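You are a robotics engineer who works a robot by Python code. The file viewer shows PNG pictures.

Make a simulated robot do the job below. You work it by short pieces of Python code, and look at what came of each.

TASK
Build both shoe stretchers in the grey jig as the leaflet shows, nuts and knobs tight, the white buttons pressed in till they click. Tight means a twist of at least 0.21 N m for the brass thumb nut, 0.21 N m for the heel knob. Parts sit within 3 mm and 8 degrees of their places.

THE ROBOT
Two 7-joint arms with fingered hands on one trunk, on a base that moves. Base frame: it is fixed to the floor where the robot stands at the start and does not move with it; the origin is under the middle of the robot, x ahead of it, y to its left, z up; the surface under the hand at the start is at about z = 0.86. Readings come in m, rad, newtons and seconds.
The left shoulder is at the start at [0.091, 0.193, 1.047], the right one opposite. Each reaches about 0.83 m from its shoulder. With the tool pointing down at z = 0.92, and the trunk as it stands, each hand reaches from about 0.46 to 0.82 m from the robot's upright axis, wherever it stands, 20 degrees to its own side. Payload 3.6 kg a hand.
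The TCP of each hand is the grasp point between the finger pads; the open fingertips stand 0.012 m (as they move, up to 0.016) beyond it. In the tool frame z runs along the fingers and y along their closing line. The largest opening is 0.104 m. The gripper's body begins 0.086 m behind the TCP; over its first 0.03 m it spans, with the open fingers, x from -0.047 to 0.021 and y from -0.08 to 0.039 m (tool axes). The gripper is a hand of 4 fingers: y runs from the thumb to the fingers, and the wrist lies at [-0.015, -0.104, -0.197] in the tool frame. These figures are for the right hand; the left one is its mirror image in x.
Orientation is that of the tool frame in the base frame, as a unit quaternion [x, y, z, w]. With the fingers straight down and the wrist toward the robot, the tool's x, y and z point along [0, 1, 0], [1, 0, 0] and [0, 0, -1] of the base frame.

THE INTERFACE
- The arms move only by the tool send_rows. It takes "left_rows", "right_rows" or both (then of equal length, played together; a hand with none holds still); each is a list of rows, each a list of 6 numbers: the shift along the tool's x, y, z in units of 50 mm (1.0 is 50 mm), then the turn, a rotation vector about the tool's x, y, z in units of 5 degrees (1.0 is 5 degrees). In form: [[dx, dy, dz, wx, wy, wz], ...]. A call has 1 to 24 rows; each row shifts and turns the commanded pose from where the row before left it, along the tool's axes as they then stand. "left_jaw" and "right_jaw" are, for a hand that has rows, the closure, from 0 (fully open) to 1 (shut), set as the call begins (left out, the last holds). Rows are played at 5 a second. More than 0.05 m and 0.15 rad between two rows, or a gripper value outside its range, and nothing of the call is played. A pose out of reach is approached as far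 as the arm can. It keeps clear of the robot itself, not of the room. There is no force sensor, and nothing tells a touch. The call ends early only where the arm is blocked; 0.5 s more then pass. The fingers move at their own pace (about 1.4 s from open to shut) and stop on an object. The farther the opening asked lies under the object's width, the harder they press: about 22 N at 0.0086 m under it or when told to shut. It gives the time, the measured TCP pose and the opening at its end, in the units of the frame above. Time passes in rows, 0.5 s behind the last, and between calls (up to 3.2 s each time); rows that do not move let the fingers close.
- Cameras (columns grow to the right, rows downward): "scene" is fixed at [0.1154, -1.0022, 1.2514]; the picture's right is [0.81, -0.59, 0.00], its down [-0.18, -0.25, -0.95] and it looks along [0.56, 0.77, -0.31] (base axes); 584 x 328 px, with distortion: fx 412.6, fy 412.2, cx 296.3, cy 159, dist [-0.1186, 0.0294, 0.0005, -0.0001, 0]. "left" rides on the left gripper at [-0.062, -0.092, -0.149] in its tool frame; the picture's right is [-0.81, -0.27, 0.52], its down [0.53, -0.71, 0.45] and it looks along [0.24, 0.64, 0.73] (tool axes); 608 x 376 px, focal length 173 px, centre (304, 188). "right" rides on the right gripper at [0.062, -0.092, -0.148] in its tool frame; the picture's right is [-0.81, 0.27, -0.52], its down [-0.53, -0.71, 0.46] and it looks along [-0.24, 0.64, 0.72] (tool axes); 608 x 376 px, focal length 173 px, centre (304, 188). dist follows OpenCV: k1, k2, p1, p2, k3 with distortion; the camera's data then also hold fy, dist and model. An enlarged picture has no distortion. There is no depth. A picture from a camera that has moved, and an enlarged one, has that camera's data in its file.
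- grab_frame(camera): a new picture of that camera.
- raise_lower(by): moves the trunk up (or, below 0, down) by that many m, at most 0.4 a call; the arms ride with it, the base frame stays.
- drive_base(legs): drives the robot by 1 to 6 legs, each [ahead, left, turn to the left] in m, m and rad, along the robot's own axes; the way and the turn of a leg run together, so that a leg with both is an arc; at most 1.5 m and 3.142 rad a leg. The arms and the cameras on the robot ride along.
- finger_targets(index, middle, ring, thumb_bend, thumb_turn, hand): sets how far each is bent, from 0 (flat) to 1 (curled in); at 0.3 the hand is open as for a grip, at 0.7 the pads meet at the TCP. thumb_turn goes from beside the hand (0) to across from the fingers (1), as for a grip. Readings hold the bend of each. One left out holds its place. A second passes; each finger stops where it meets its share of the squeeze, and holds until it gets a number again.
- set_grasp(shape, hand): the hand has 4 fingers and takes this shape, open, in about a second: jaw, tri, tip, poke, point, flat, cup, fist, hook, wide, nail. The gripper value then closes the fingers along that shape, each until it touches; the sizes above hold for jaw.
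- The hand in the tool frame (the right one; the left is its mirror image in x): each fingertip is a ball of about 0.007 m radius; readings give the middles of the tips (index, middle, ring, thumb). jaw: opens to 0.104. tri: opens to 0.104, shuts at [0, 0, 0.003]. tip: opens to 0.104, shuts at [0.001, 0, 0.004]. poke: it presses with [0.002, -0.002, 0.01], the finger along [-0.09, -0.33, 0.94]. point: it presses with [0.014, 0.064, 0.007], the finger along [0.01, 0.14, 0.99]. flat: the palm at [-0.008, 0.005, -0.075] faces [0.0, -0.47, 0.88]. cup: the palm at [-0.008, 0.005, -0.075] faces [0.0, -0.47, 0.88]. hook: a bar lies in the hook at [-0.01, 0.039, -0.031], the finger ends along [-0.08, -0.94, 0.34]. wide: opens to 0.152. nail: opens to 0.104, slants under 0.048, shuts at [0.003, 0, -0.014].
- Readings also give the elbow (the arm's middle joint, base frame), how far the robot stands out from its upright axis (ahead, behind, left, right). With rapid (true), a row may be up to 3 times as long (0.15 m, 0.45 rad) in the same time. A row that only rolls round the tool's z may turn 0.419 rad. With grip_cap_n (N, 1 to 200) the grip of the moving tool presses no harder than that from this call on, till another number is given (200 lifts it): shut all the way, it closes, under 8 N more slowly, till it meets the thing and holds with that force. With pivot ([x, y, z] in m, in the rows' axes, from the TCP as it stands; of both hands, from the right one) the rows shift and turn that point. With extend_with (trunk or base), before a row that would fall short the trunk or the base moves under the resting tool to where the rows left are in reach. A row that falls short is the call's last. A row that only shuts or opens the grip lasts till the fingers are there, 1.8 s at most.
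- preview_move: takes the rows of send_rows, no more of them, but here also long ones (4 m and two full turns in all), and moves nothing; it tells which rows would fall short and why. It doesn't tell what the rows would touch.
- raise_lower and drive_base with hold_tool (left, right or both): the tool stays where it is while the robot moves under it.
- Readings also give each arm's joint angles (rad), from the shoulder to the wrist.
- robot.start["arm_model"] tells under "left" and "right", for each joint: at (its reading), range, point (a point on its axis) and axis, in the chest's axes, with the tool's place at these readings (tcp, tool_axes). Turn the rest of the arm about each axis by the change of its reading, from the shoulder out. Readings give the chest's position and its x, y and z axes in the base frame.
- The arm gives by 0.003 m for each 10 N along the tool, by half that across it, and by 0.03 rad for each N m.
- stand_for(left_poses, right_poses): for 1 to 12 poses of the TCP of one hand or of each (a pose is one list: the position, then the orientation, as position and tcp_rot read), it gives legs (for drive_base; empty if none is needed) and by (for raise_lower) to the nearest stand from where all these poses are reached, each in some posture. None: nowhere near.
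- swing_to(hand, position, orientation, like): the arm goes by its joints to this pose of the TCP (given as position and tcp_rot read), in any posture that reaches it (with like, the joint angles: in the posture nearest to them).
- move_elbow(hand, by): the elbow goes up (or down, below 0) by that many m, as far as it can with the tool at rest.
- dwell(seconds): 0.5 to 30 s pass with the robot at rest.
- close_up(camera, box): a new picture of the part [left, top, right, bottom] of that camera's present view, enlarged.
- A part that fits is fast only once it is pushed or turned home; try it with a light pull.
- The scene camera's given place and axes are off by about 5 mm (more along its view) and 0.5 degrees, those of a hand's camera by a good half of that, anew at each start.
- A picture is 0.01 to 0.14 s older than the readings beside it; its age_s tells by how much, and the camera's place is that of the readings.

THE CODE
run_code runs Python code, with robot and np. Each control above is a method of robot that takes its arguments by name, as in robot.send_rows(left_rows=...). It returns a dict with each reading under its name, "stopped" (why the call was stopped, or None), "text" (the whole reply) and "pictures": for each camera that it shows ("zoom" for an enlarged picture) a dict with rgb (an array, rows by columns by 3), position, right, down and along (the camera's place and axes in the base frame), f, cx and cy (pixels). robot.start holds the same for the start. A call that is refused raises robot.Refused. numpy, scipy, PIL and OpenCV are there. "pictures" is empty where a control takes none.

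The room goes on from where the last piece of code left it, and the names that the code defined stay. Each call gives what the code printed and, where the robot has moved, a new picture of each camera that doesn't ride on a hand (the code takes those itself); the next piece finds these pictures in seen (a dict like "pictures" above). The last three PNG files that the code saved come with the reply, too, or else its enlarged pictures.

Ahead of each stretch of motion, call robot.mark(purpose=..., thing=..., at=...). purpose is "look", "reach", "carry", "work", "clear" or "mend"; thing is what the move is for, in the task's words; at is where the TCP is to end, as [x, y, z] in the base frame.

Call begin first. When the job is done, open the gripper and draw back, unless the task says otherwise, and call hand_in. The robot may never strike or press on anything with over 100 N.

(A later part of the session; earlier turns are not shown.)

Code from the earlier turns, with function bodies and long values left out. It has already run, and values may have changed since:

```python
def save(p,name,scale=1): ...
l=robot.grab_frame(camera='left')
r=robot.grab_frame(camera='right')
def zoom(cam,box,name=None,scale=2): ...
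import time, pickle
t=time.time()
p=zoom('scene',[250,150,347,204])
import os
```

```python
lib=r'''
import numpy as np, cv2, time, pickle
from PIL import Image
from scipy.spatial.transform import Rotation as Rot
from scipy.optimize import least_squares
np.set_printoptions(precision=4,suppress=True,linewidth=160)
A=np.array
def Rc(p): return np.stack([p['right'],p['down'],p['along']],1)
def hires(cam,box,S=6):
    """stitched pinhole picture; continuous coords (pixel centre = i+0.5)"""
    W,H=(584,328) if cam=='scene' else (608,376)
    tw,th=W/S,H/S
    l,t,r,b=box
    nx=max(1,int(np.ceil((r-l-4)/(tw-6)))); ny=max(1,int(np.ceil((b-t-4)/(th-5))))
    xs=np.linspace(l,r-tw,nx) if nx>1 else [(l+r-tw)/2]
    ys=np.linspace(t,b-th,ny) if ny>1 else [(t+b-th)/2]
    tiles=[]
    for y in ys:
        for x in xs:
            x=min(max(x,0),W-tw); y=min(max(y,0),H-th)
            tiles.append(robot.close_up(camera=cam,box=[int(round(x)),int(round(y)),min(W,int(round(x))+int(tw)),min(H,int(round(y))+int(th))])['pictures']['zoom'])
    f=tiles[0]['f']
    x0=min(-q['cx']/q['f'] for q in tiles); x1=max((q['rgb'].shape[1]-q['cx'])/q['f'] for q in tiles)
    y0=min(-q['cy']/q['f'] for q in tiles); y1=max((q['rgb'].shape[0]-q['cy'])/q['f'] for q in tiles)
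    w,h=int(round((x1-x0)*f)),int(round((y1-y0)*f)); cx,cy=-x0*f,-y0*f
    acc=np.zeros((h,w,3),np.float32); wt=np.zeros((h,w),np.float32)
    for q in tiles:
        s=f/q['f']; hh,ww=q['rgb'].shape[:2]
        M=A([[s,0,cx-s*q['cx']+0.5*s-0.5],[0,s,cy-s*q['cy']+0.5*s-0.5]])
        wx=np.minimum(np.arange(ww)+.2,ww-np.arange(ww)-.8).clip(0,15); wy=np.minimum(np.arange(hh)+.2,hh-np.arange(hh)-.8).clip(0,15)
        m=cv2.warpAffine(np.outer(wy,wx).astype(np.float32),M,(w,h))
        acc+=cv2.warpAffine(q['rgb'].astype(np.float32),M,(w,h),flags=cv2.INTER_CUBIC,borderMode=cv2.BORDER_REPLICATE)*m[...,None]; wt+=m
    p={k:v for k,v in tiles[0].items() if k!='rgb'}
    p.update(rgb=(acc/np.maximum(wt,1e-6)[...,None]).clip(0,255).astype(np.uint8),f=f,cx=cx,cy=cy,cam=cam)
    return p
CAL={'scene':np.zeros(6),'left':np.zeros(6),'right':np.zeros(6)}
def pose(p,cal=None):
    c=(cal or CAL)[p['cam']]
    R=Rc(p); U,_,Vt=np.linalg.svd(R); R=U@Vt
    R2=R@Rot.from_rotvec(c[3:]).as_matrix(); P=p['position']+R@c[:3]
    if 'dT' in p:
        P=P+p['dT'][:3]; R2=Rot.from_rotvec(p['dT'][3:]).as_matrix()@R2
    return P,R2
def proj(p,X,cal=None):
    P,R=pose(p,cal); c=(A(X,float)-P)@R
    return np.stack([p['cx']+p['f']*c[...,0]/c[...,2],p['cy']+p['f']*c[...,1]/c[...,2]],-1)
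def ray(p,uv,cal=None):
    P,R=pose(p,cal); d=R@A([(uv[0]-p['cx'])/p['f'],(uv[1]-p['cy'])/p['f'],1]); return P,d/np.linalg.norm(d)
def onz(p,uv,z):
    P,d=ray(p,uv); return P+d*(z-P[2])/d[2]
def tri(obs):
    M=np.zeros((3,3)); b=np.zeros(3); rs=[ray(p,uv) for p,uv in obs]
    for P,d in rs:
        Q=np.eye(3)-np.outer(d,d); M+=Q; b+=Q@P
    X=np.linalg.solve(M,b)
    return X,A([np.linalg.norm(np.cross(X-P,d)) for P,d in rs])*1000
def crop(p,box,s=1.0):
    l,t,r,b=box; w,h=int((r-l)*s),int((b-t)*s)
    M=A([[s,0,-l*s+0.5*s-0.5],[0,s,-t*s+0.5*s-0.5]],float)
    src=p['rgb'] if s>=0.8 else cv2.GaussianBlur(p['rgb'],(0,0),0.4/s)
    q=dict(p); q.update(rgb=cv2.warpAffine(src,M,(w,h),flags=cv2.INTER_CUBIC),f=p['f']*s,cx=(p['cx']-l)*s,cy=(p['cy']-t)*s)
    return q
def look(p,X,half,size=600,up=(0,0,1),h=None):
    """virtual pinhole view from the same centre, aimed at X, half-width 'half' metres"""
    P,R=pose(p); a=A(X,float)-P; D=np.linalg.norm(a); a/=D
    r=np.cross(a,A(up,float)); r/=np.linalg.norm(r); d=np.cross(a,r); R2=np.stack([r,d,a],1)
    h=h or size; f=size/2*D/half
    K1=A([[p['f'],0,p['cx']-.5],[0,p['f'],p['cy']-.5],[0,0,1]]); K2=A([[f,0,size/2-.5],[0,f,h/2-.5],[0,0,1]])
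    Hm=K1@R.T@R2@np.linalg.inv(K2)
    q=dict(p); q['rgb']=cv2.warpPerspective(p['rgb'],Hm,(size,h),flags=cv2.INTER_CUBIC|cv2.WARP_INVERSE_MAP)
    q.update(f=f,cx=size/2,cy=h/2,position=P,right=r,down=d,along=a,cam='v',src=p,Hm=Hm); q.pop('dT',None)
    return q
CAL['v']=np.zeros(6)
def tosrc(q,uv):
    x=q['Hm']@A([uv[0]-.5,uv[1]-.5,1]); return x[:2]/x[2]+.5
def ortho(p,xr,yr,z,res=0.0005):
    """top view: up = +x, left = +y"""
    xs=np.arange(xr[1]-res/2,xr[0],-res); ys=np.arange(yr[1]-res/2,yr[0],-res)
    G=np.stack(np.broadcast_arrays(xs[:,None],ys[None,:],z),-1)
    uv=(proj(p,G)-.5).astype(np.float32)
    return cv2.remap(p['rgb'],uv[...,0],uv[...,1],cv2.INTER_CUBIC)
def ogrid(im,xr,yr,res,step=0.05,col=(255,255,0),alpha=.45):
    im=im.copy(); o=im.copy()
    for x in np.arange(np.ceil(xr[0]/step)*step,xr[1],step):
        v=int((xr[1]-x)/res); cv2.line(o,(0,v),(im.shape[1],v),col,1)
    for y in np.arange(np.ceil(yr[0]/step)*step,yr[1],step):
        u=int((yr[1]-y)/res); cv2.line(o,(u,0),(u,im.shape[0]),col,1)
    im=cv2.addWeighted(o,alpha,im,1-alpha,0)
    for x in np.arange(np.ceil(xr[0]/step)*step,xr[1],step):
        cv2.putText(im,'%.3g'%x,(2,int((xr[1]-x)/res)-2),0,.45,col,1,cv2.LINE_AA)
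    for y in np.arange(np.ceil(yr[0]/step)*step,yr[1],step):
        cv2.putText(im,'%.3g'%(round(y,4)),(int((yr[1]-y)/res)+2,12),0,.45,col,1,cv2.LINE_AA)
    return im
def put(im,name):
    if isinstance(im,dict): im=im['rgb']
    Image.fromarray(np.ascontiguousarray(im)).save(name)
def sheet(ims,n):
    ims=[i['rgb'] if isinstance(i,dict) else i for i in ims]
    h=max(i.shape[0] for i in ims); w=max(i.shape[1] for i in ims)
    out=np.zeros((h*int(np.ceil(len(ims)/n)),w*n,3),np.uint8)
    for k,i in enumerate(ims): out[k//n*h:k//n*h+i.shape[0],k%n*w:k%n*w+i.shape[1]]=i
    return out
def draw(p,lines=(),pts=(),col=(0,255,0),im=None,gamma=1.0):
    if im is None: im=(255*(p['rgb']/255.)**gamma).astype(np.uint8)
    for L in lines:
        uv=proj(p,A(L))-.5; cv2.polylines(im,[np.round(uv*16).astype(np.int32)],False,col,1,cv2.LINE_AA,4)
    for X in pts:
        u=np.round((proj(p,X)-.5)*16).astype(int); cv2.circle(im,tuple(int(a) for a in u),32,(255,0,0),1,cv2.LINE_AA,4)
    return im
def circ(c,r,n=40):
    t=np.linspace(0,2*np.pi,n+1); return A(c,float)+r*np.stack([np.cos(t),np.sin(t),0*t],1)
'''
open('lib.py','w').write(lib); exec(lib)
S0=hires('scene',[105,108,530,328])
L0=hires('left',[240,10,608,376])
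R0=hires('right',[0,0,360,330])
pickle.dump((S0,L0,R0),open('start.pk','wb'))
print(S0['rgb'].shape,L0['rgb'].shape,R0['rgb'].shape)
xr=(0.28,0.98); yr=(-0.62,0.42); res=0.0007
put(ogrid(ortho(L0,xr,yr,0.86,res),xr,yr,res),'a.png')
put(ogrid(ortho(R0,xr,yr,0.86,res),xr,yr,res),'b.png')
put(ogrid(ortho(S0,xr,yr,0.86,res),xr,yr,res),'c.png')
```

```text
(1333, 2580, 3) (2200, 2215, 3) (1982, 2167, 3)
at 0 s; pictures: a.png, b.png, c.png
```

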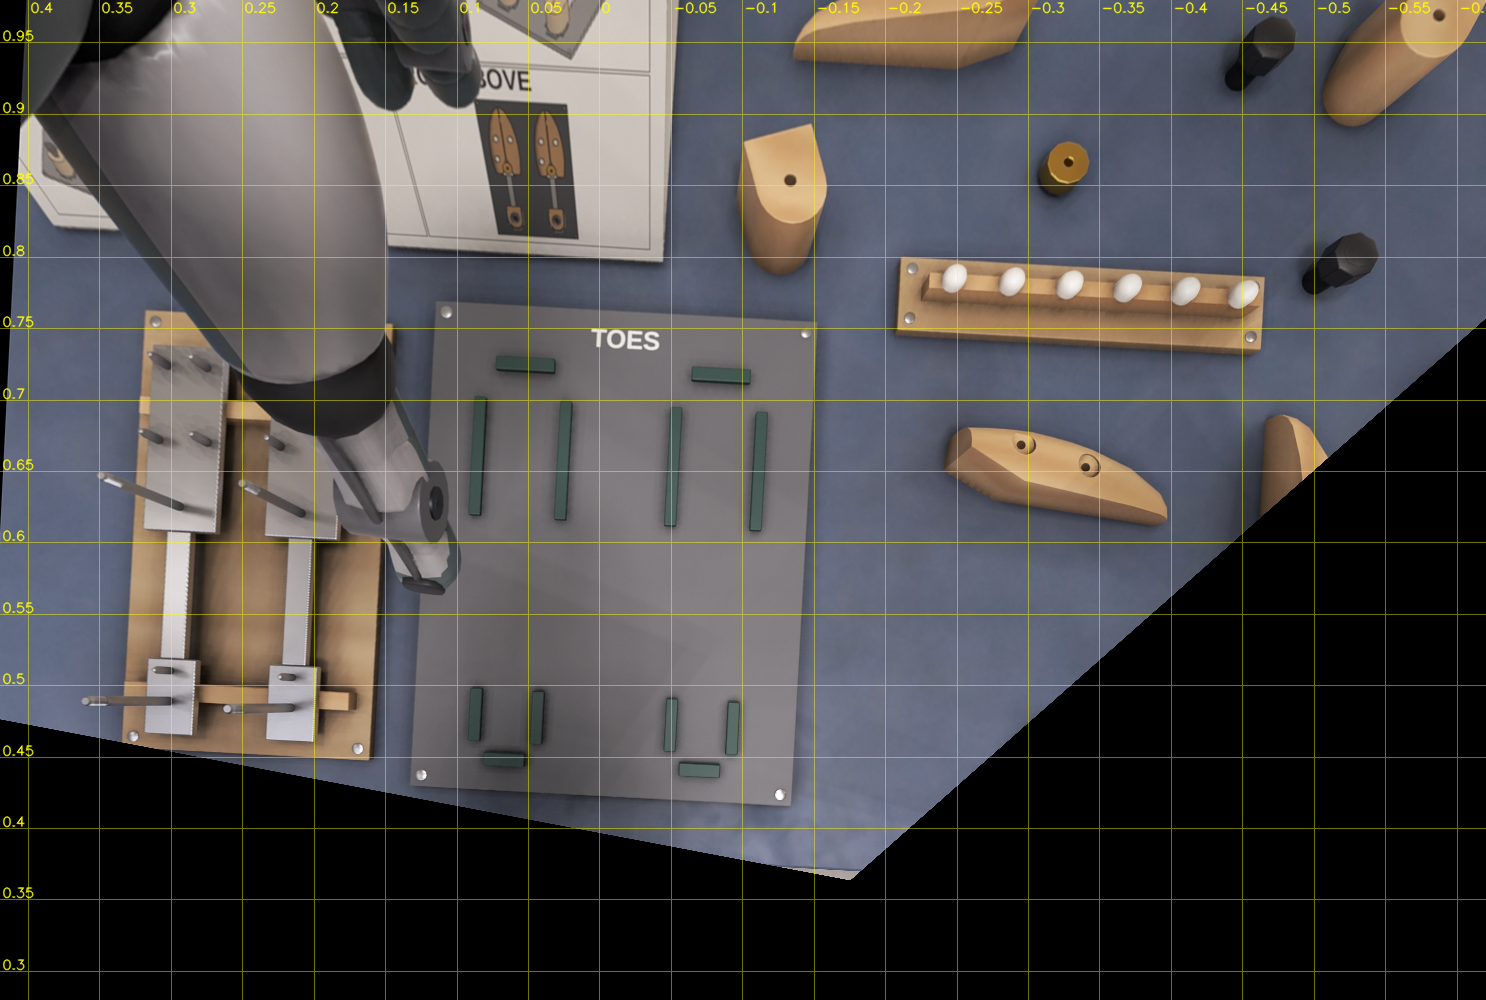

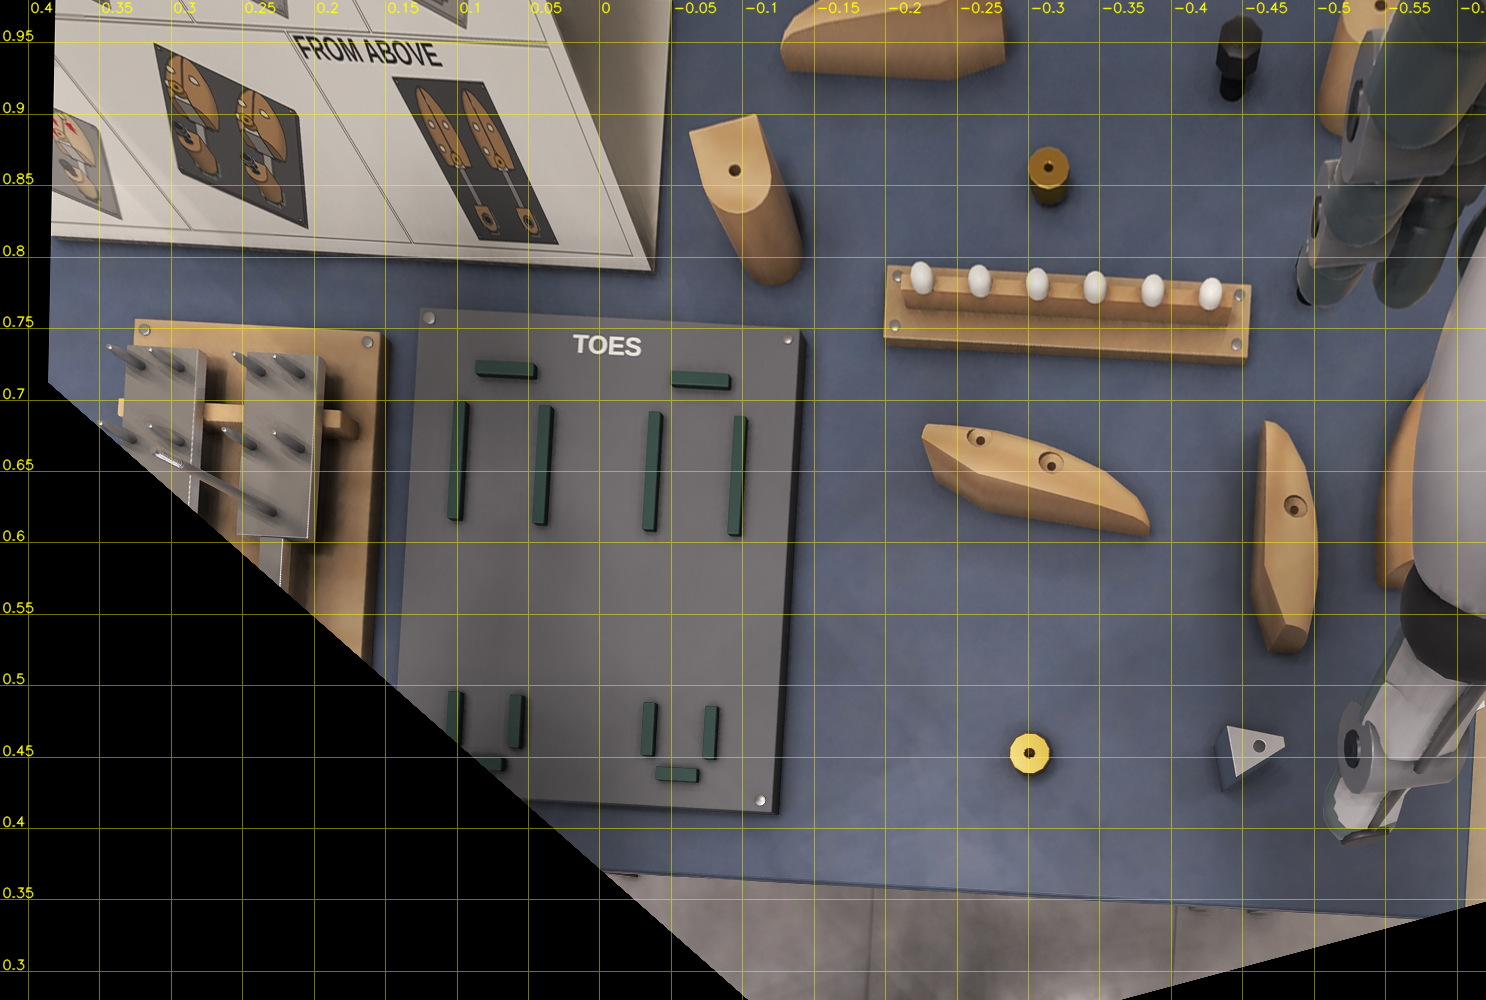

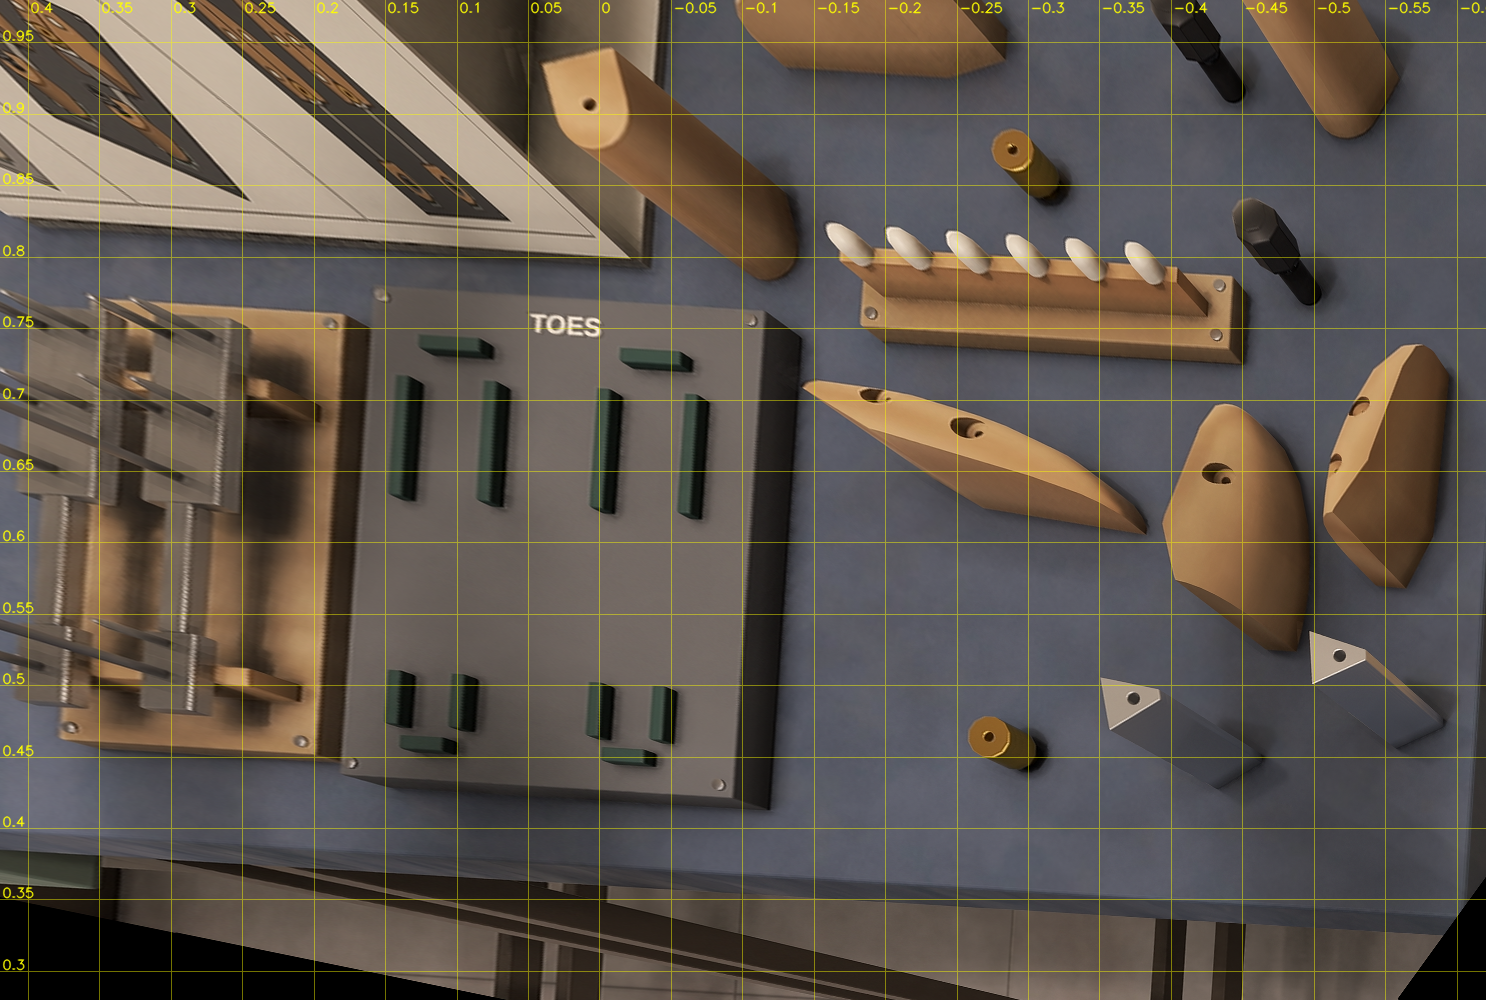

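```python
def o2uv(p,u,v): return proj(p,[0.98-v*0.0007,0.42-u*0.0007,0.86])
V={'L':L0,'R':R0,'S':S0}
raw={'jFL':dict(L=(446,312),R=(428,317),S=(383,296)),'jFR':dict(L=(805,334),R=(788,340),S=(752,321)),
'jNR':dict(L=(779,795),R=(760,800),S=(719,785)),'jNL':dict(L=(421,775),S=(351,763)),
'heel1':dict(L=(790,180),R=(735,170),S=(590,104)),'nut2':dict(L=(1068,162),R=(1048,167),S=(1012,149)),
'nut1':dict(R=(1029,753),S=(989,736)),'w1':dict(R=(1259,746),S=(1133,698)),
'bNL':dict(L=(909,318),R=(895,326),S=(871,313)),'bNR':dict(L=(1250,337),R=(1236,344),S=(1216,335)),'bFR':dict(R=(1239,295),S=(1219,285)),
'sFL':dict(L=(155,321),R=(144,330)),'sFR':dict(R=(367,342),S=(331,323)),'sNR':dict(L=(357,748),S=(301,741)),'sNL':dict(L=(133,736),S=(69,727)),
'heel2':dict(L=(1439,15),R=(1380,6))}
OBS={k:{c:o2uv(V[c],*uv) for c,uv in d.items()} for k,d in raw.items()}
PT={}
for k,d in OBS.items():
    X,e=tri([(V[c],uv) for c,uv in d.items()]); PT[k]=X; print(k,X,e)
ims=[]
for k,d in OBS.items():
    for c in 'LRS':
        if c in d:
            X=onz(V[c],d[c],PT[k][2]); im=ortho(V[c],(X[0]-.008,X[0]+.008),(X[1]-.008,X[1]+.008),X[2],0.0001)[:160,:160].copy()
            cv2.drawMarker(im,(80,80),(0,255,0),0,10,1); cv2.putText(im,k+c,(2,12),0,.45,(255,255,0),1); ims.append(im)
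put(sheet(ims,9),'a.png')
```

```text
jFL [0.7461 0.103  0.8771] [4.6071 3.4424 1.2105]
jFR [ 0.7333 -0.1385  0.8744] [4.1663 3.2894 0.8807]
jNR [ 0.4202 -0.1206  0.875 ] [5.9125 3.5222 2.4192]
jNL [0.4353 0.1207 0.8763] [4.4116 4.4116]
heel1 [ 0.8071 -0.1214  0.9107] [3.9248 2.9458 1.072 ]
nut2 [ 0.8486 -0.315   0.8755] [3.7007 2.2429 1.4595]
nut1 [ 0.4496 -0.3019  0.8758] [0.9931 0.9931]
w1 [ 0.4451 -0.4493  0.9073] [0.7015 0.7015]
bNL [ 0.7462 -0.21    0.8704] [4.4068 3.0085 1.3986]
bNR [ 0.7343 -0.4435  0.869 ] [4.1218 2.2304 1.9918]
bFR [ 0.7659 -0.4455  0.8683] [0.263 0.263]
sFL [0.7453 0.3053 0.8692] [4.4994 4.4994]
sFR [0.732  0.1505 0.8719] [1.6043 1.6043]
sNR [0.4533 0.1658 0.8725] [4.3687 4.3687]
sNL [0.4615 0.318  0.8734] [4.4404 4.4404]
heel2 [ 0.9143 -0.5266  0.9073] [2.3433 2.3433]
at 0 s; pictures: a.png
```

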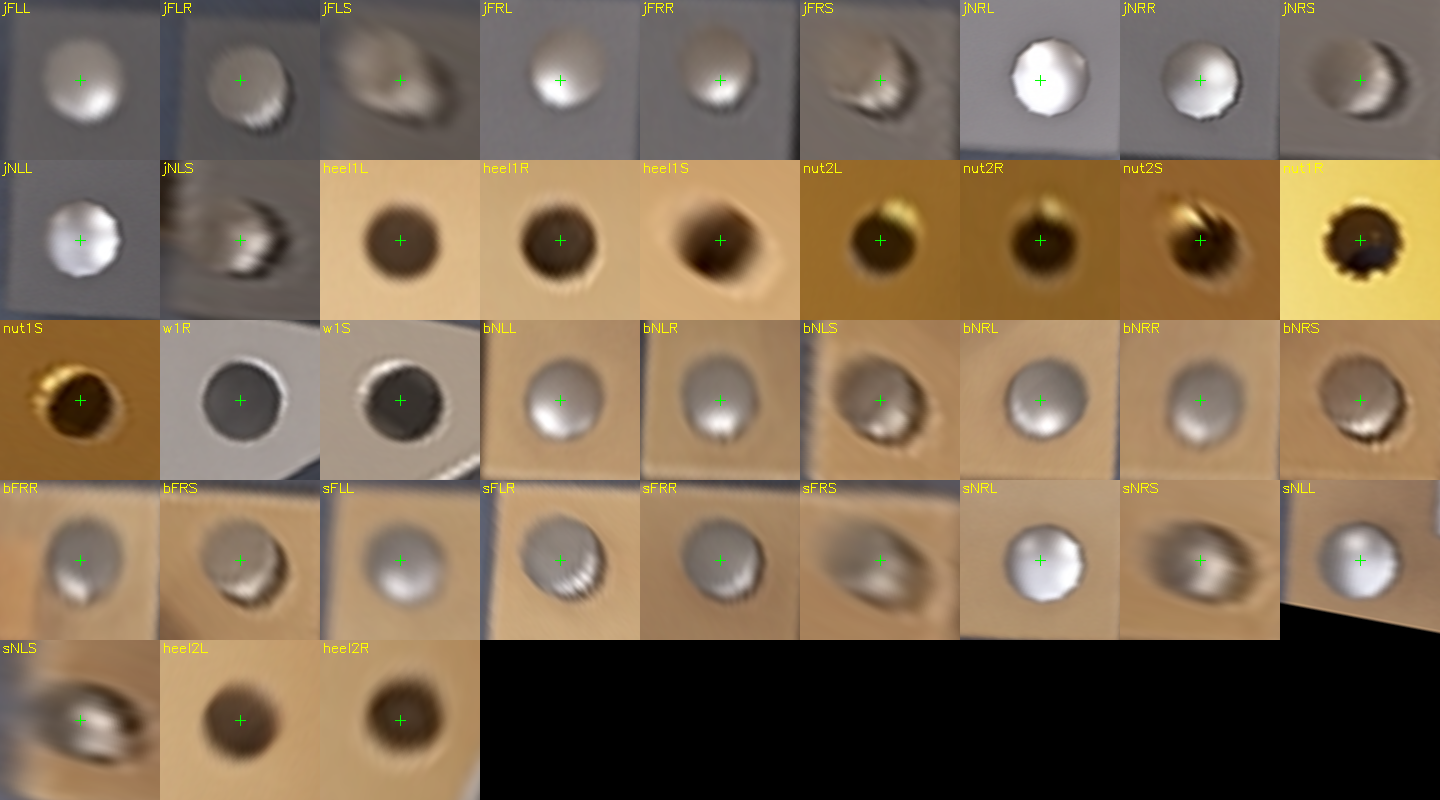

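```python
off={'jFL':dict(L=(83,80),R=(90,86),S=(75,80)),'jFR':dict(L=(87,70),R=(82,70),S=(72,73)),'jNR':dict(L=(90,77),R=(83,80),S=(75,77)),'jNL':dict(L=(83,78),S=(72,78)),
'heel1':dict(L=(82,82),R=(79,82),S=(79,82)),'nut2':dict(L=(85,78),R=(84,80),S=(79,81)),'nut1':dict(R=(83,81),S=(78,81)),'w1':dict(R=(83,80),S=(81,80)),
'bNL':dict(L=(85,79),R=(80,79),S=(80,80)),'bNR':dict(L=(87,78),R=(85,82),S=(81,78)),'bFR':dict(R=(84,80),S=(83,82)),'sFL':dict(L=(84,84),R=(82,77)),
'sFR':dict(R=(83,80),S=(77,83)),'sNR':dict(L=(85,83),S=(79,82)),'sNL':dict(L=(81,81),S=(85,82)),'heel2':dict(L=(80,81),R=(85,75))}
for k,d in off.items():
    for c,(u,v) in d.items():
        X=onz(V[c],OBS[k][c],PT[k][2]); X=X+A([-(v-80),-(u-80),0])*1e-4; OBS[k][c]=proj(V[c],X)
GROUPS=[['jFL','jFR','jNR','jNL'],['bNL','bNR','bFR'],['sFL','sFR','sNR','sNL'],['nut1','nut2'],['heel1','heel2']]
def bundle(verbose=True,sp=0.0004,sr=0.001):
    keys=[k for k in OBS if len(OBS[k])>=2]; cams=['scene','left','right']; vs=[c for c in V if V[c]['cam']!='scene']
    x0=np.concatenate([CAL[c] for c in cams]+[V[c].get('dT',np.zeros(6)) for c in vs]+[PT[k] for k in keys])
    n0=18+6*len(vs)
    def unpack(x):
        for i,c in enumerate(cams): CAL[c]=x[6*i:6*i+6].copy()
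        for i,c in enumerate(vs): V[c]['dT']=x[18+6*i:24+6*i].copy()
        for i,k in enumerate(keys): PT[k]=x[n0+3*i:n0+3+3*i].copy()
    def f(x):
        unpack(x); r=[]
        for c in V:
            ks=[k for k in keys if c in OBS[k]]
            if ks: r.append(((proj(V[c],A([PT[k] for k in ks]))-A([OBS[k][c] for k in ks]))/0.5).ravel())
        r.append(CAL['scene']/A([.004,.004,.008,.007,.007,.007]))
        for c in cams[1:]: r.append(CAL[c]/A([.0025,.0025,.004,.004,.004,.004]))
        for c in vs: r.append(V[c]['dT']/A([sp]*3+[sr]*3))
        for g in GROUPS:
            z=A([PT[k][2] for k in g]); r.append((z-z.mean())/0.0001)
        return np.concatenate(r)
    s=least_squares(f,x0,x_scale=0.001,loss='soft_l1',f_scale=2); unpack(s.x)
    C=np.linalg.inv(s.jac.T@s.jac); sd=np.sqrt(np.diag(C))
    if verbose:
        print('cost',s.cost,len(s.fun)-len(s.x))
        for i,c in enumerate(cams): print(c,CAL[c]*1000,'sd',sd[6*i:6*i+6]*1000)
        for c in vs: print(c,V[c]['dT']*1000)
        for i,k in enumerate(keys): print(k,PT[k],'sd',(sd[n0+3*i:n0+3*i+3]*1000).round(1),{c:round(float(np.linalg.norm(proj(V[c],PT[k])-uv)),1) for c,uv in OBS[k].items()})
bundle()
print(np.linalg.norm(PT['jFL']-PT['jFR']),np.linalg.norm(PT['jNL']-PT['jNR']),np.linalg.norm(PT['jFL']-PT['jNL']),np.linalg.norm(PT['jFR']-PT['jNR']))
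SH=hires('scene',[175,0,290,80]); put(draw(SH,lines=[],pts=[A(robot.start[h+'_position'])+Rot.from_quat(robot.start[h+'_tcp_rot']).apply(t) for h in ['left','right'] for t in robot.start[h+'_fingertips']]),'a.png')
```

```text
cost 8.484008887562332 45
scene [ 0.2035 -0.7396  3.8639 -1.3343  2.6905 -5.7287] sd [2.8349 2.7091 5.4861 0.7102 2.4146 0.976 ]
left [-0.9113  3.5938 -1.7461  1.2564  1.3792  2.0047] sd [2.2678 2.2951 2.7429 2.1119 2.0279 2.0699]
right [ 3.0646 -0.2038  5.1212  2.0423 -1.4852  2.3968] sd [2.2039 1.8874 2.6244 1.8533 1.7187 2.0596]
L [-0.0582  0.0542 -0.0098 -0.0037  0.0118 -0.1675]
R [ 0.05   -0.0622  0.0057  0.1924 -0.0868  0.0015]
jFL [0.7501 0.1041 0.8735] sd [3.6 3.4 3.5] {'L': 0.0, 'R': 0.3, 'S': 0.4}
jFR [ 0.7356 -0.14    0.8734] sd [3.3 2.4 3.5] {'L': 0.5, 'R': 0.4, 'S': 0.1}
jNR [ 0.422  -0.1216  0.8735] sd [2.4 2.3 3.5] {'L': 0.1, 'R': 0.2, 'S': 0.2}
jNL [0.4361 0.1221 0.8735] sd [2.7 3.3 3.5] {'L': 0.2, 'S': 0.5}
heel1 [ 0.8092 -0.1226  0.909 ] sd [3.7 2.5 3.4] {'L': 0.1, 'R': 0.2, 'S': 0.1}
nut2 [ 0.849  -0.317   0.8755] sd [3.8 2.4 3.5] {'L': 0.2, 'R': 0.1, 'S': 0.2}
nut1 [ 0.4533 -0.3043  0.8755] sd [2.3 2.1 3.5] {'R': 0.4, 'S': 0.5}
w1 [ 0.4486 -0.451   0.9074] sd [2.3 2.4 3.3] {'R': 0.2, 'S': 0.2}
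bNL [ 0.7475 -0.2117  0.8695] sd [3.3 2.3 3.5] {'L': 0.1, 'R': 0.2, 'S': 0.3}
bNR [ 0.734  -0.4453  0.8696] sd [3.2 2.6 3.5] {'L': 0.1, 'R': 0.1, 'S': 0.1}
bFR [ 0.7679 -0.4473  0.8696] sd [3.3 2.7 3.5] {'R': 0.2, 'S': 0.1}
sFL [0.7467 0.305  0.8693] sd [3.9 4.5 3.6] {'L': 0.0, 'R': 0.0}
sFR [0.7378 0.1511 0.8693] sd [3.6 3.6 3.6] {'R': 0.3, 'S': 0.4}
sNR [0.4538 0.1673 0.8693] sd [2.7 3.6 3.6] {'L': 0.0, 'S': 0.1}
sNL [0.4627 0.3212 0.8693] sd [3.  4.5 3.6] {'L': 0.1, 'S': 0.3}
heel2 [ 0.9108 -0.5264  0.909 ] sd [4.1 3.2 3.4] {'L': 0.2, 'R': 0.3}
0.24457590241586927 0.24404479972167503 0.31445291490585564 0.3141124220792811
at 0 s; pictures: a.png
```

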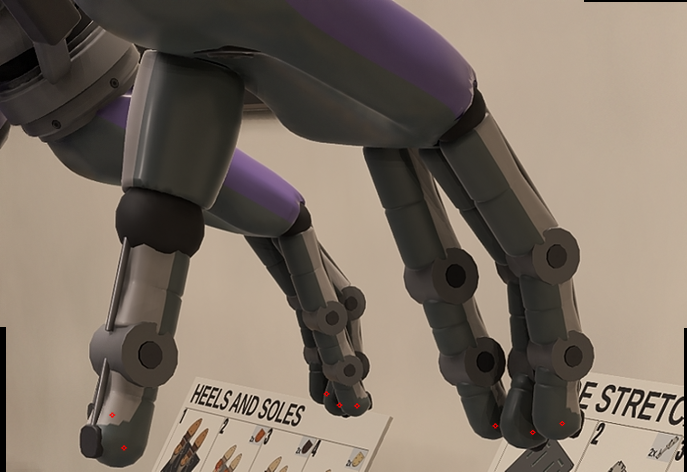

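```python
lib2=r'''
from scipy.ndimage import map_coordinates
def Rz(a): return Rot.from_rotvec([0,0,a]).as_matrix()
def T(x,y,z,yaw=0,rx=0,ry=0):
    M=np.eye(4); M[:3,:3]=Rz(yaw)@Rot.from_rotvec([rx,ry,0]).as_matrix(); M[:3,3]=[x,y,z]; return M
def ap(M,X): return A(X,float)@M[:3,:3].T+M[:3,3]
def orthoT(p,M,xr,yr,z,res,step=None,gamma=1.0):
    xs=np.arange(xr[1]-res/2,xr[0],-res); ys=np.arange(yr[1]-res/2,yr[0],-res)
    G=np.stack(np.broadcast_arrays(xs[:,None],ys[None,:],z),-1)
    uv=(proj(p,ap(M,G))-.5).astype(np.float32)
    im=cv2.remap(p['rgb'],uv[...,0],uv[...,1],cv2.INTER_CUBIC)
    if gamma!=1: im=(255*(im/255.)**gamma).astype(np.uint8)
    if step: im=ogrid(im,A(xr)*1000,A(yr)*1000,res*1000,step*1000,alpha=.3)
    return im
def seg(a,b,n=6,m=.12):
    a,b=A(a,float),A(b,float); t=np.linspace(m,1-m,n)[:,None]; d=(b-a)/np.linalg.norm(b-a)
    return np.concatenate([a+t*(b-a),np.tile(d,(n,1))],1)
def arc(c,r,a0=0,a1=2*np.pi,n=16):
    t=np.linspace(a0,a1,n,endpoint=(a1-a0<6.28)); 
    return np.concatenate([A(c,float)+r*np.stack([np.cos(t),np.sin(t),0*t],1),np.stack([-np.sin(t),np.cos(t),0*t],1)],1)
def apE(M,E): return np.concatenate([ap(M,E[:,:3]),E[:,3:]@M[:3,:3].T],1)
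def cyl_sil(p,c,r,z0,z1,n=5,M=np.eye(4)):
    P=ap(np.linalg.inv(M),pose(p)[0]); d=P[:2]-A(c[:2]); D=np.linalg.norm(d); d/=D; q=A([-d[1],d[0]]); s=r/D; out=[]
    for sg in (1,-1):
        e=A(c[:2])+r*(sg*q*np.sqrt(1-s*s)+d*s); out.append(seg([*e,z0],[*e,z1],n,0))
    return apE(M,np.concatenate(out))
def find_edges(p,E,w):
    if 'sm' not in p: p['sm']=cv2.GaussianBlur(p['rgb'].astype(np.float32),(0,0),0.8)
    im=p['sm']; uv=proj(p,E[:,:3]); t=proj(p,E[:,:3]+1e-4*E[:,3:])-uv; t/=np.linalg.norm(t,axis=1)[:,None]+1e-12; n=np.stack([-t[:,1],t[:,0]],1)
    s=np.arange(-w-1,w+1.01,0.25); a=np.arange(-2,2.1,1.)
    Q=uv[:,None,None]+s[None,:,None,None]*n[:,None,None]+a[None,None,:,None]*t[:,None,None]-.5
    pr=np.stack([map_coordinates(im[...,c],[Q[...,1],Q[...,0]],order=1,mode='nearest').mean(2) for c in range(3)],-1)
    g=np.linalg.norm(pr[:,8:]-pr[:,:-8],axis=-1); ss=s[4:-4]
    k=(g*np.exp(-.5*(ss/(w*1.2))**2)).argmax(1); i=np.arange(len(k))
    ok=(k>0)&(k<len(ss)-1)&(g[i,k]>5)&(uv[:,0]>3)&(uv[:,1]>3)&(uv[:,0]<im.shape[1]-3)&(uv[:,1]<im.shape[0]-3)
    ww=np.clip(g-0.75*g[i,k][:,None],0,None)*(np.abs(ss[None]-ss[k][:,None])<=1.6); d=(ww*ss).sum(1)/(ww.sum(1)+1e-9)
    return uv+d[:,None]*n,n,ok
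def fit(model,x0,views,ws=(6,4,3,2.5),prior=None,scale=None,verbose=True):
    """model(x,p)->E (n,6)"""
    x=A(x0,float); x00=x.copy()
    for w in ws:
        D=[find_edges(p,model(x,p),w) for p in views]
        def f(x):
            r=[(((proj(p,model(x,p)[:,:3])-q)*n).sum(1))[ok]/0.5 for p,(q,n,ok) in zip(views,D)]
            if prior is not None: r.append((x-x00)/A(prior))
            return np.concatenate(r)
        s=least_squares(f,x,loss='cauchy',f_scale=1.5,x_scale=0.001 if scale is None else scale); x=s.x
    sd=np.sqrt(np.diag(np.linalg.pinv(s.jac.T@s.jac)))
    if verbose: print('fit',x,'sd(e-3)',(sd*1000).round(2),'med px',round(float(np.median(np.abs(s.fun))*.5),2),'n',[int(d[2].sum()) for d in D])
    return x
def showE(p,E,X,half,size=500,h=None,gamma=0.8,up=(0,0,1)):
    q=look(p,X,half,size,h=h,up=up); im=(255*(q['rgb']/255.)**gamma).astype(np.uint8)
    if E is not None:
        for u in proj(q,E[:,:3])-.5:
            if abs(u).max()<5000: cv2.circle(im,tuple(int(a) for a in np.round(u*16)),14,(0,255,0),-1,cv2.LINE_AA,4)
    return im
'''
open('lib2.py','w').write(lib2); exec(lib2)
c=np.mean([PT[k] for k in GROUPS[0]],0); d=PT['jFL']+PT['jFR']-PT['jNL']-PT['jNR']; e=PT['jFL']+PT['jNL']-PT['jFR']-PT['jNR']
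print(c,np.degrees(np.arctan2(d[1],d[0])),np.degrees(np.arctan2(-e[0],e[1])))
JIG=T(c[0],c[1],0.8727,np.arctan2(d[1],d[0]))
put(sheet([orthoT(p,JIG,(-.17,.17),(-.135,.135),0.004,0.00036,0.02) for p in (L0,R0)],2),'a.png')
X=[0.6,0.25,0.89]
put(sheet([orthoT(p,JIG,(-.16,.17),(.15,.34),0.012,0.00033,0.02) for p in (L0,R0)],2),'b.png')
```

```text
[ 0.5859 -0.0088  0.8735] -3.316494967181521 -3.358295238843726
at 0 s; pictures: a.png, b.png
```

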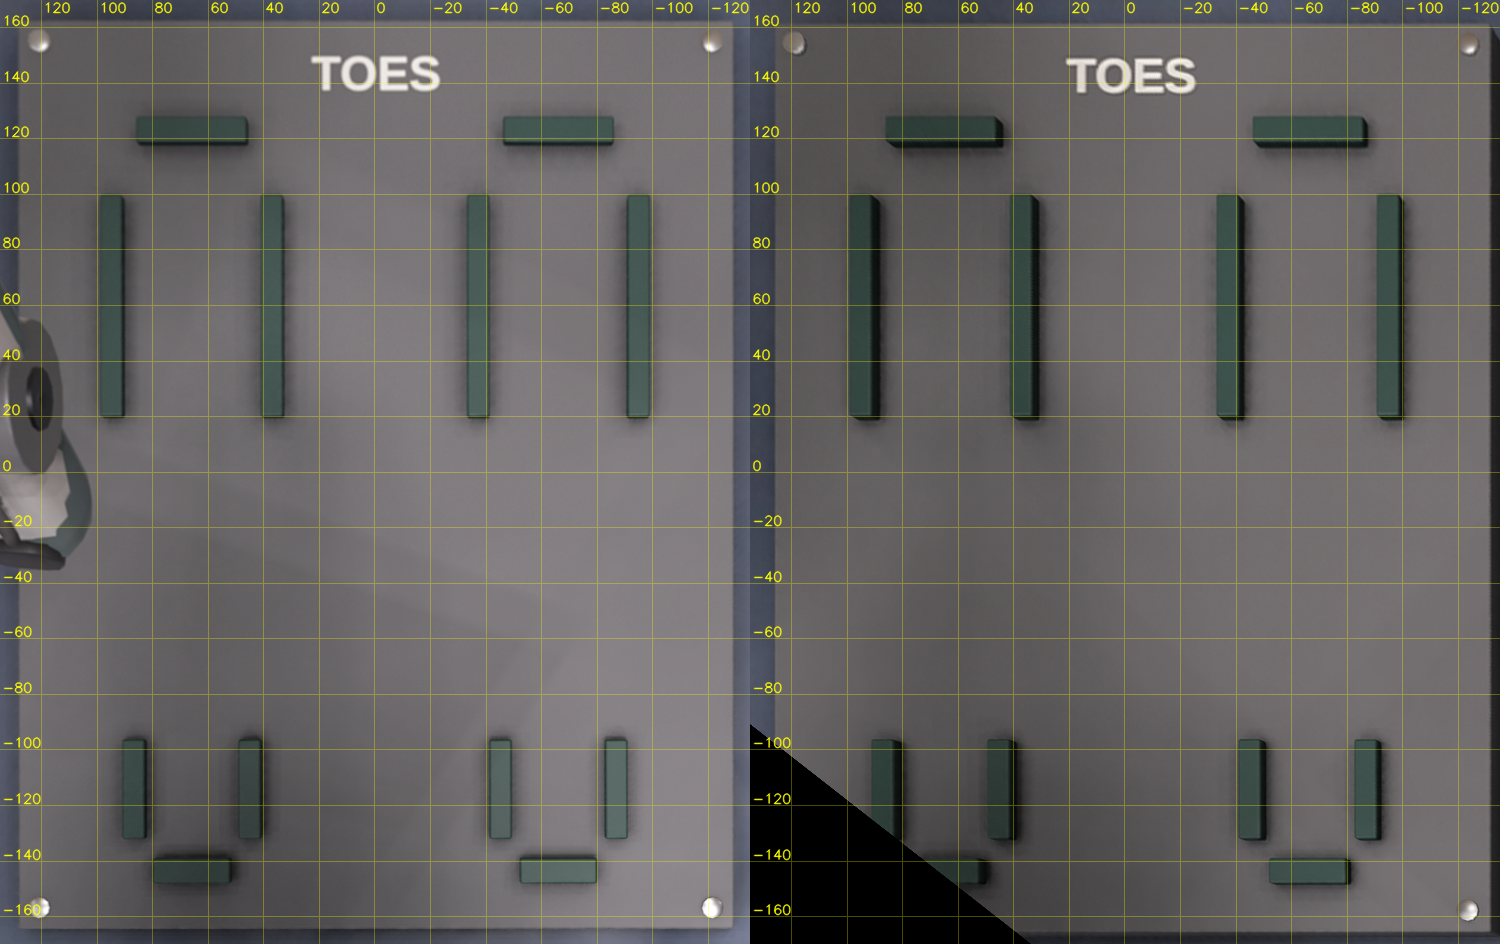

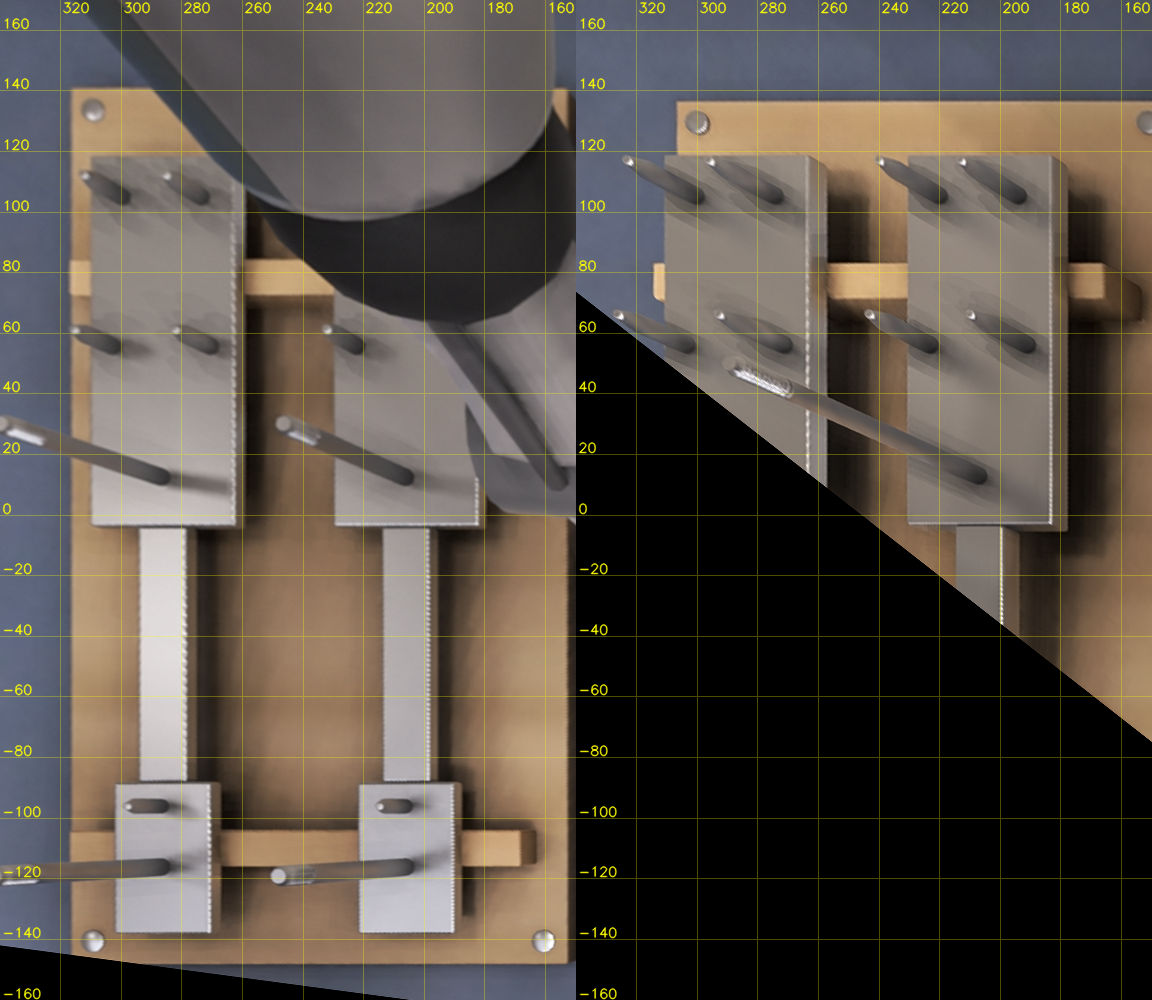

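```python
def rect(x0,x1,y0,y1,z,n=(6,4),sides='abcd'):
    o=[]
    if 'a' in sides: o.append(seg([x0,y0,z],[x1,y0,z],n[0]))  # right side
    if 'b' in sides: o.append(seg([x0,y1,z],[x1,y1,z],n[0]))  # left side
    if 'c' in sides: o.append(seg([x0,y0,z],[x0,y1,z],n[1]))  # near
    if 'd' in sides: o.append(seg([x1,y0,z],[x1,y1,z],n[1]))  # far
    return np.concatenate(o)
def boxsil(p,M,x0,x1,y0,y1,z0,z1,n=(6,4),sides='abcd'):
    """outline of a box from above: per side the top edge if that side is hidden, else its bottom edge"""
    P=ap(np.linalg.inv(M),pose(p)[0]); o=[]
    vis={'a':P[1]<y0,'b':P[1]>y1,'c':P[0]<x0,'d':P[0]>x1}
    for s in sides: o.append(rect(x0,x1,y0,y1,z0 if vis[s] else z1,n,s))
    return apE(M,np.concatenate(o))
def jigE(M,p,g=None):
    if g is None: g=JG
    h,fy,ry,xf,xr_,sy=g; o=[]
    for s in (1,-1):
        for t in (1,-1):
            y=s*sy+t*(fy+.004); o.append(boxsil(p,M,.02,.1,y-.004,y+.004,0,h,(7,1)))
            y=s*sy+t*(ry+.004); o.append(boxsil(p,M,-.132,-.096,y-.004,y+.004,0,h,(4,1)))
        o.append(boxsil(p,M,xf,xf+.008,s*sy-.02,s*sy+.02,0,h,(1,5)))
        o.append(boxsil(p,M,xr_-.008,xr_,s*sy-.014,s*sy+.014,0,h,(1,4)))
    return np.concatenate(o)
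x=fit(lambda x,p: jigE(T(*x[:4]),p,x[4:]),[*JIG[:3,3],-0.058,.004,.025,.017,.12,-.14,.066],[L0,R0,S0],ws=(3,2.5,2))
JIG=T(*x[:4]); JG=x[4:]
G0=dict(p1=(.1055,.013),p2=(.0565,.016),s1=.0125,s2=-.116,hp=-.096)
def spineE(M,p,g):
    p1x,p1y,p2x,p2y,s1,s2,hp,xa,xb,xc,xd=g; o=[]
    o.append(apE(M,rect(xb,xa,-.024,.024,0,(10,5),'bd'))); o.append(apE(M,rect(xd,xc,-.016,.016,0,(5,4),'b')))
    o.append(boxsil(p,M,xb,xa,-.024,.024,-.005,0,(10,5),'a')); o.append(boxsil(p,M,xd,xc,-.016,.016,-.005,0,(5,4),'ac'))
    for c in [(p1x,p1y),(p1x,-p1y),(p2x,p2y),(p2x,-p2y),(hp,0)]: o.append(cyl_sil(p,c,.0025,.002,.008,3,M))
    for c in [(s1,0),(s2,0)]: o.append(cyl_sil(p,c,.003,.005,.042,8,M))
    return np.concatenate(o)
a=ap(JIG,[0,.206,.012]); b=ap(JIG,[0,.286,.012])
g0=[.1055,.013,.0565,.016,.0125,-.116,-.096,.119,-.003,-.088,-.138]
x=fit(lambda x,p: np.concatenate([spineE(T(*x[:4]),p,x[8:]),spineE(T(*x[4:8]),p,x[8:])]),[*a,-.058,*b,-.058,*g0],[L0,R0,S0],ws=(3,2.5,2),prior=[.01]*8+[.002]*7+[.00001,.001,.001,.001])
SP=[T(*x[:4]),T(*x[4:8])]; SG=x[8:]
E=lambda p: np.concatenate([spineE(M,p,SG) for M in SP])
put(showE(S0,E(S0),[.59,.23,.90],.17,1500,700),'a.png')
put(showE(L0,E(L0),[.59,.23,.90],.17,1200,800,up=(0,1,0)),'b.png')
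print([ap(np.linalg.inv(JIG),M[:3,3]) for M in SP])
```

```text
fit [ 0.586  -0.0086  0.8734 -0.0583  0.0036  0.0249  0.0169  0.12   -0.1396  0.066 ] sd(e-3) [0.06 0.03 0.04 0.18 0.04 0.03 0.03 0.09 0.07 0.02] med px 0.32 n [145, 140, 148]
fit [ 0.5965  0.1957  0.8861 -0.0564  0.6012  0.2758  0.8861 -0.0554  0.1058  0.013   0.0567  0.0161  0.0132 -0.1148 -0.0948  0.119  -0.003  -0.088  -0.1363] sd(e-3) [0.1  0.09 0.07 0.84 0.1  0.11 0.08 0.82 0.11 0.08 0.1  0.09 0.09 0.1  0.11 0.01 1.   1.   0.11] med px 0.34 n [169, 85, 196]
[array([-0.0014,  0.2046,  0.0128]), array([-0.0014,  0.2848,  0.0127])]
at 0 s; pictures: a.png, b.png
```

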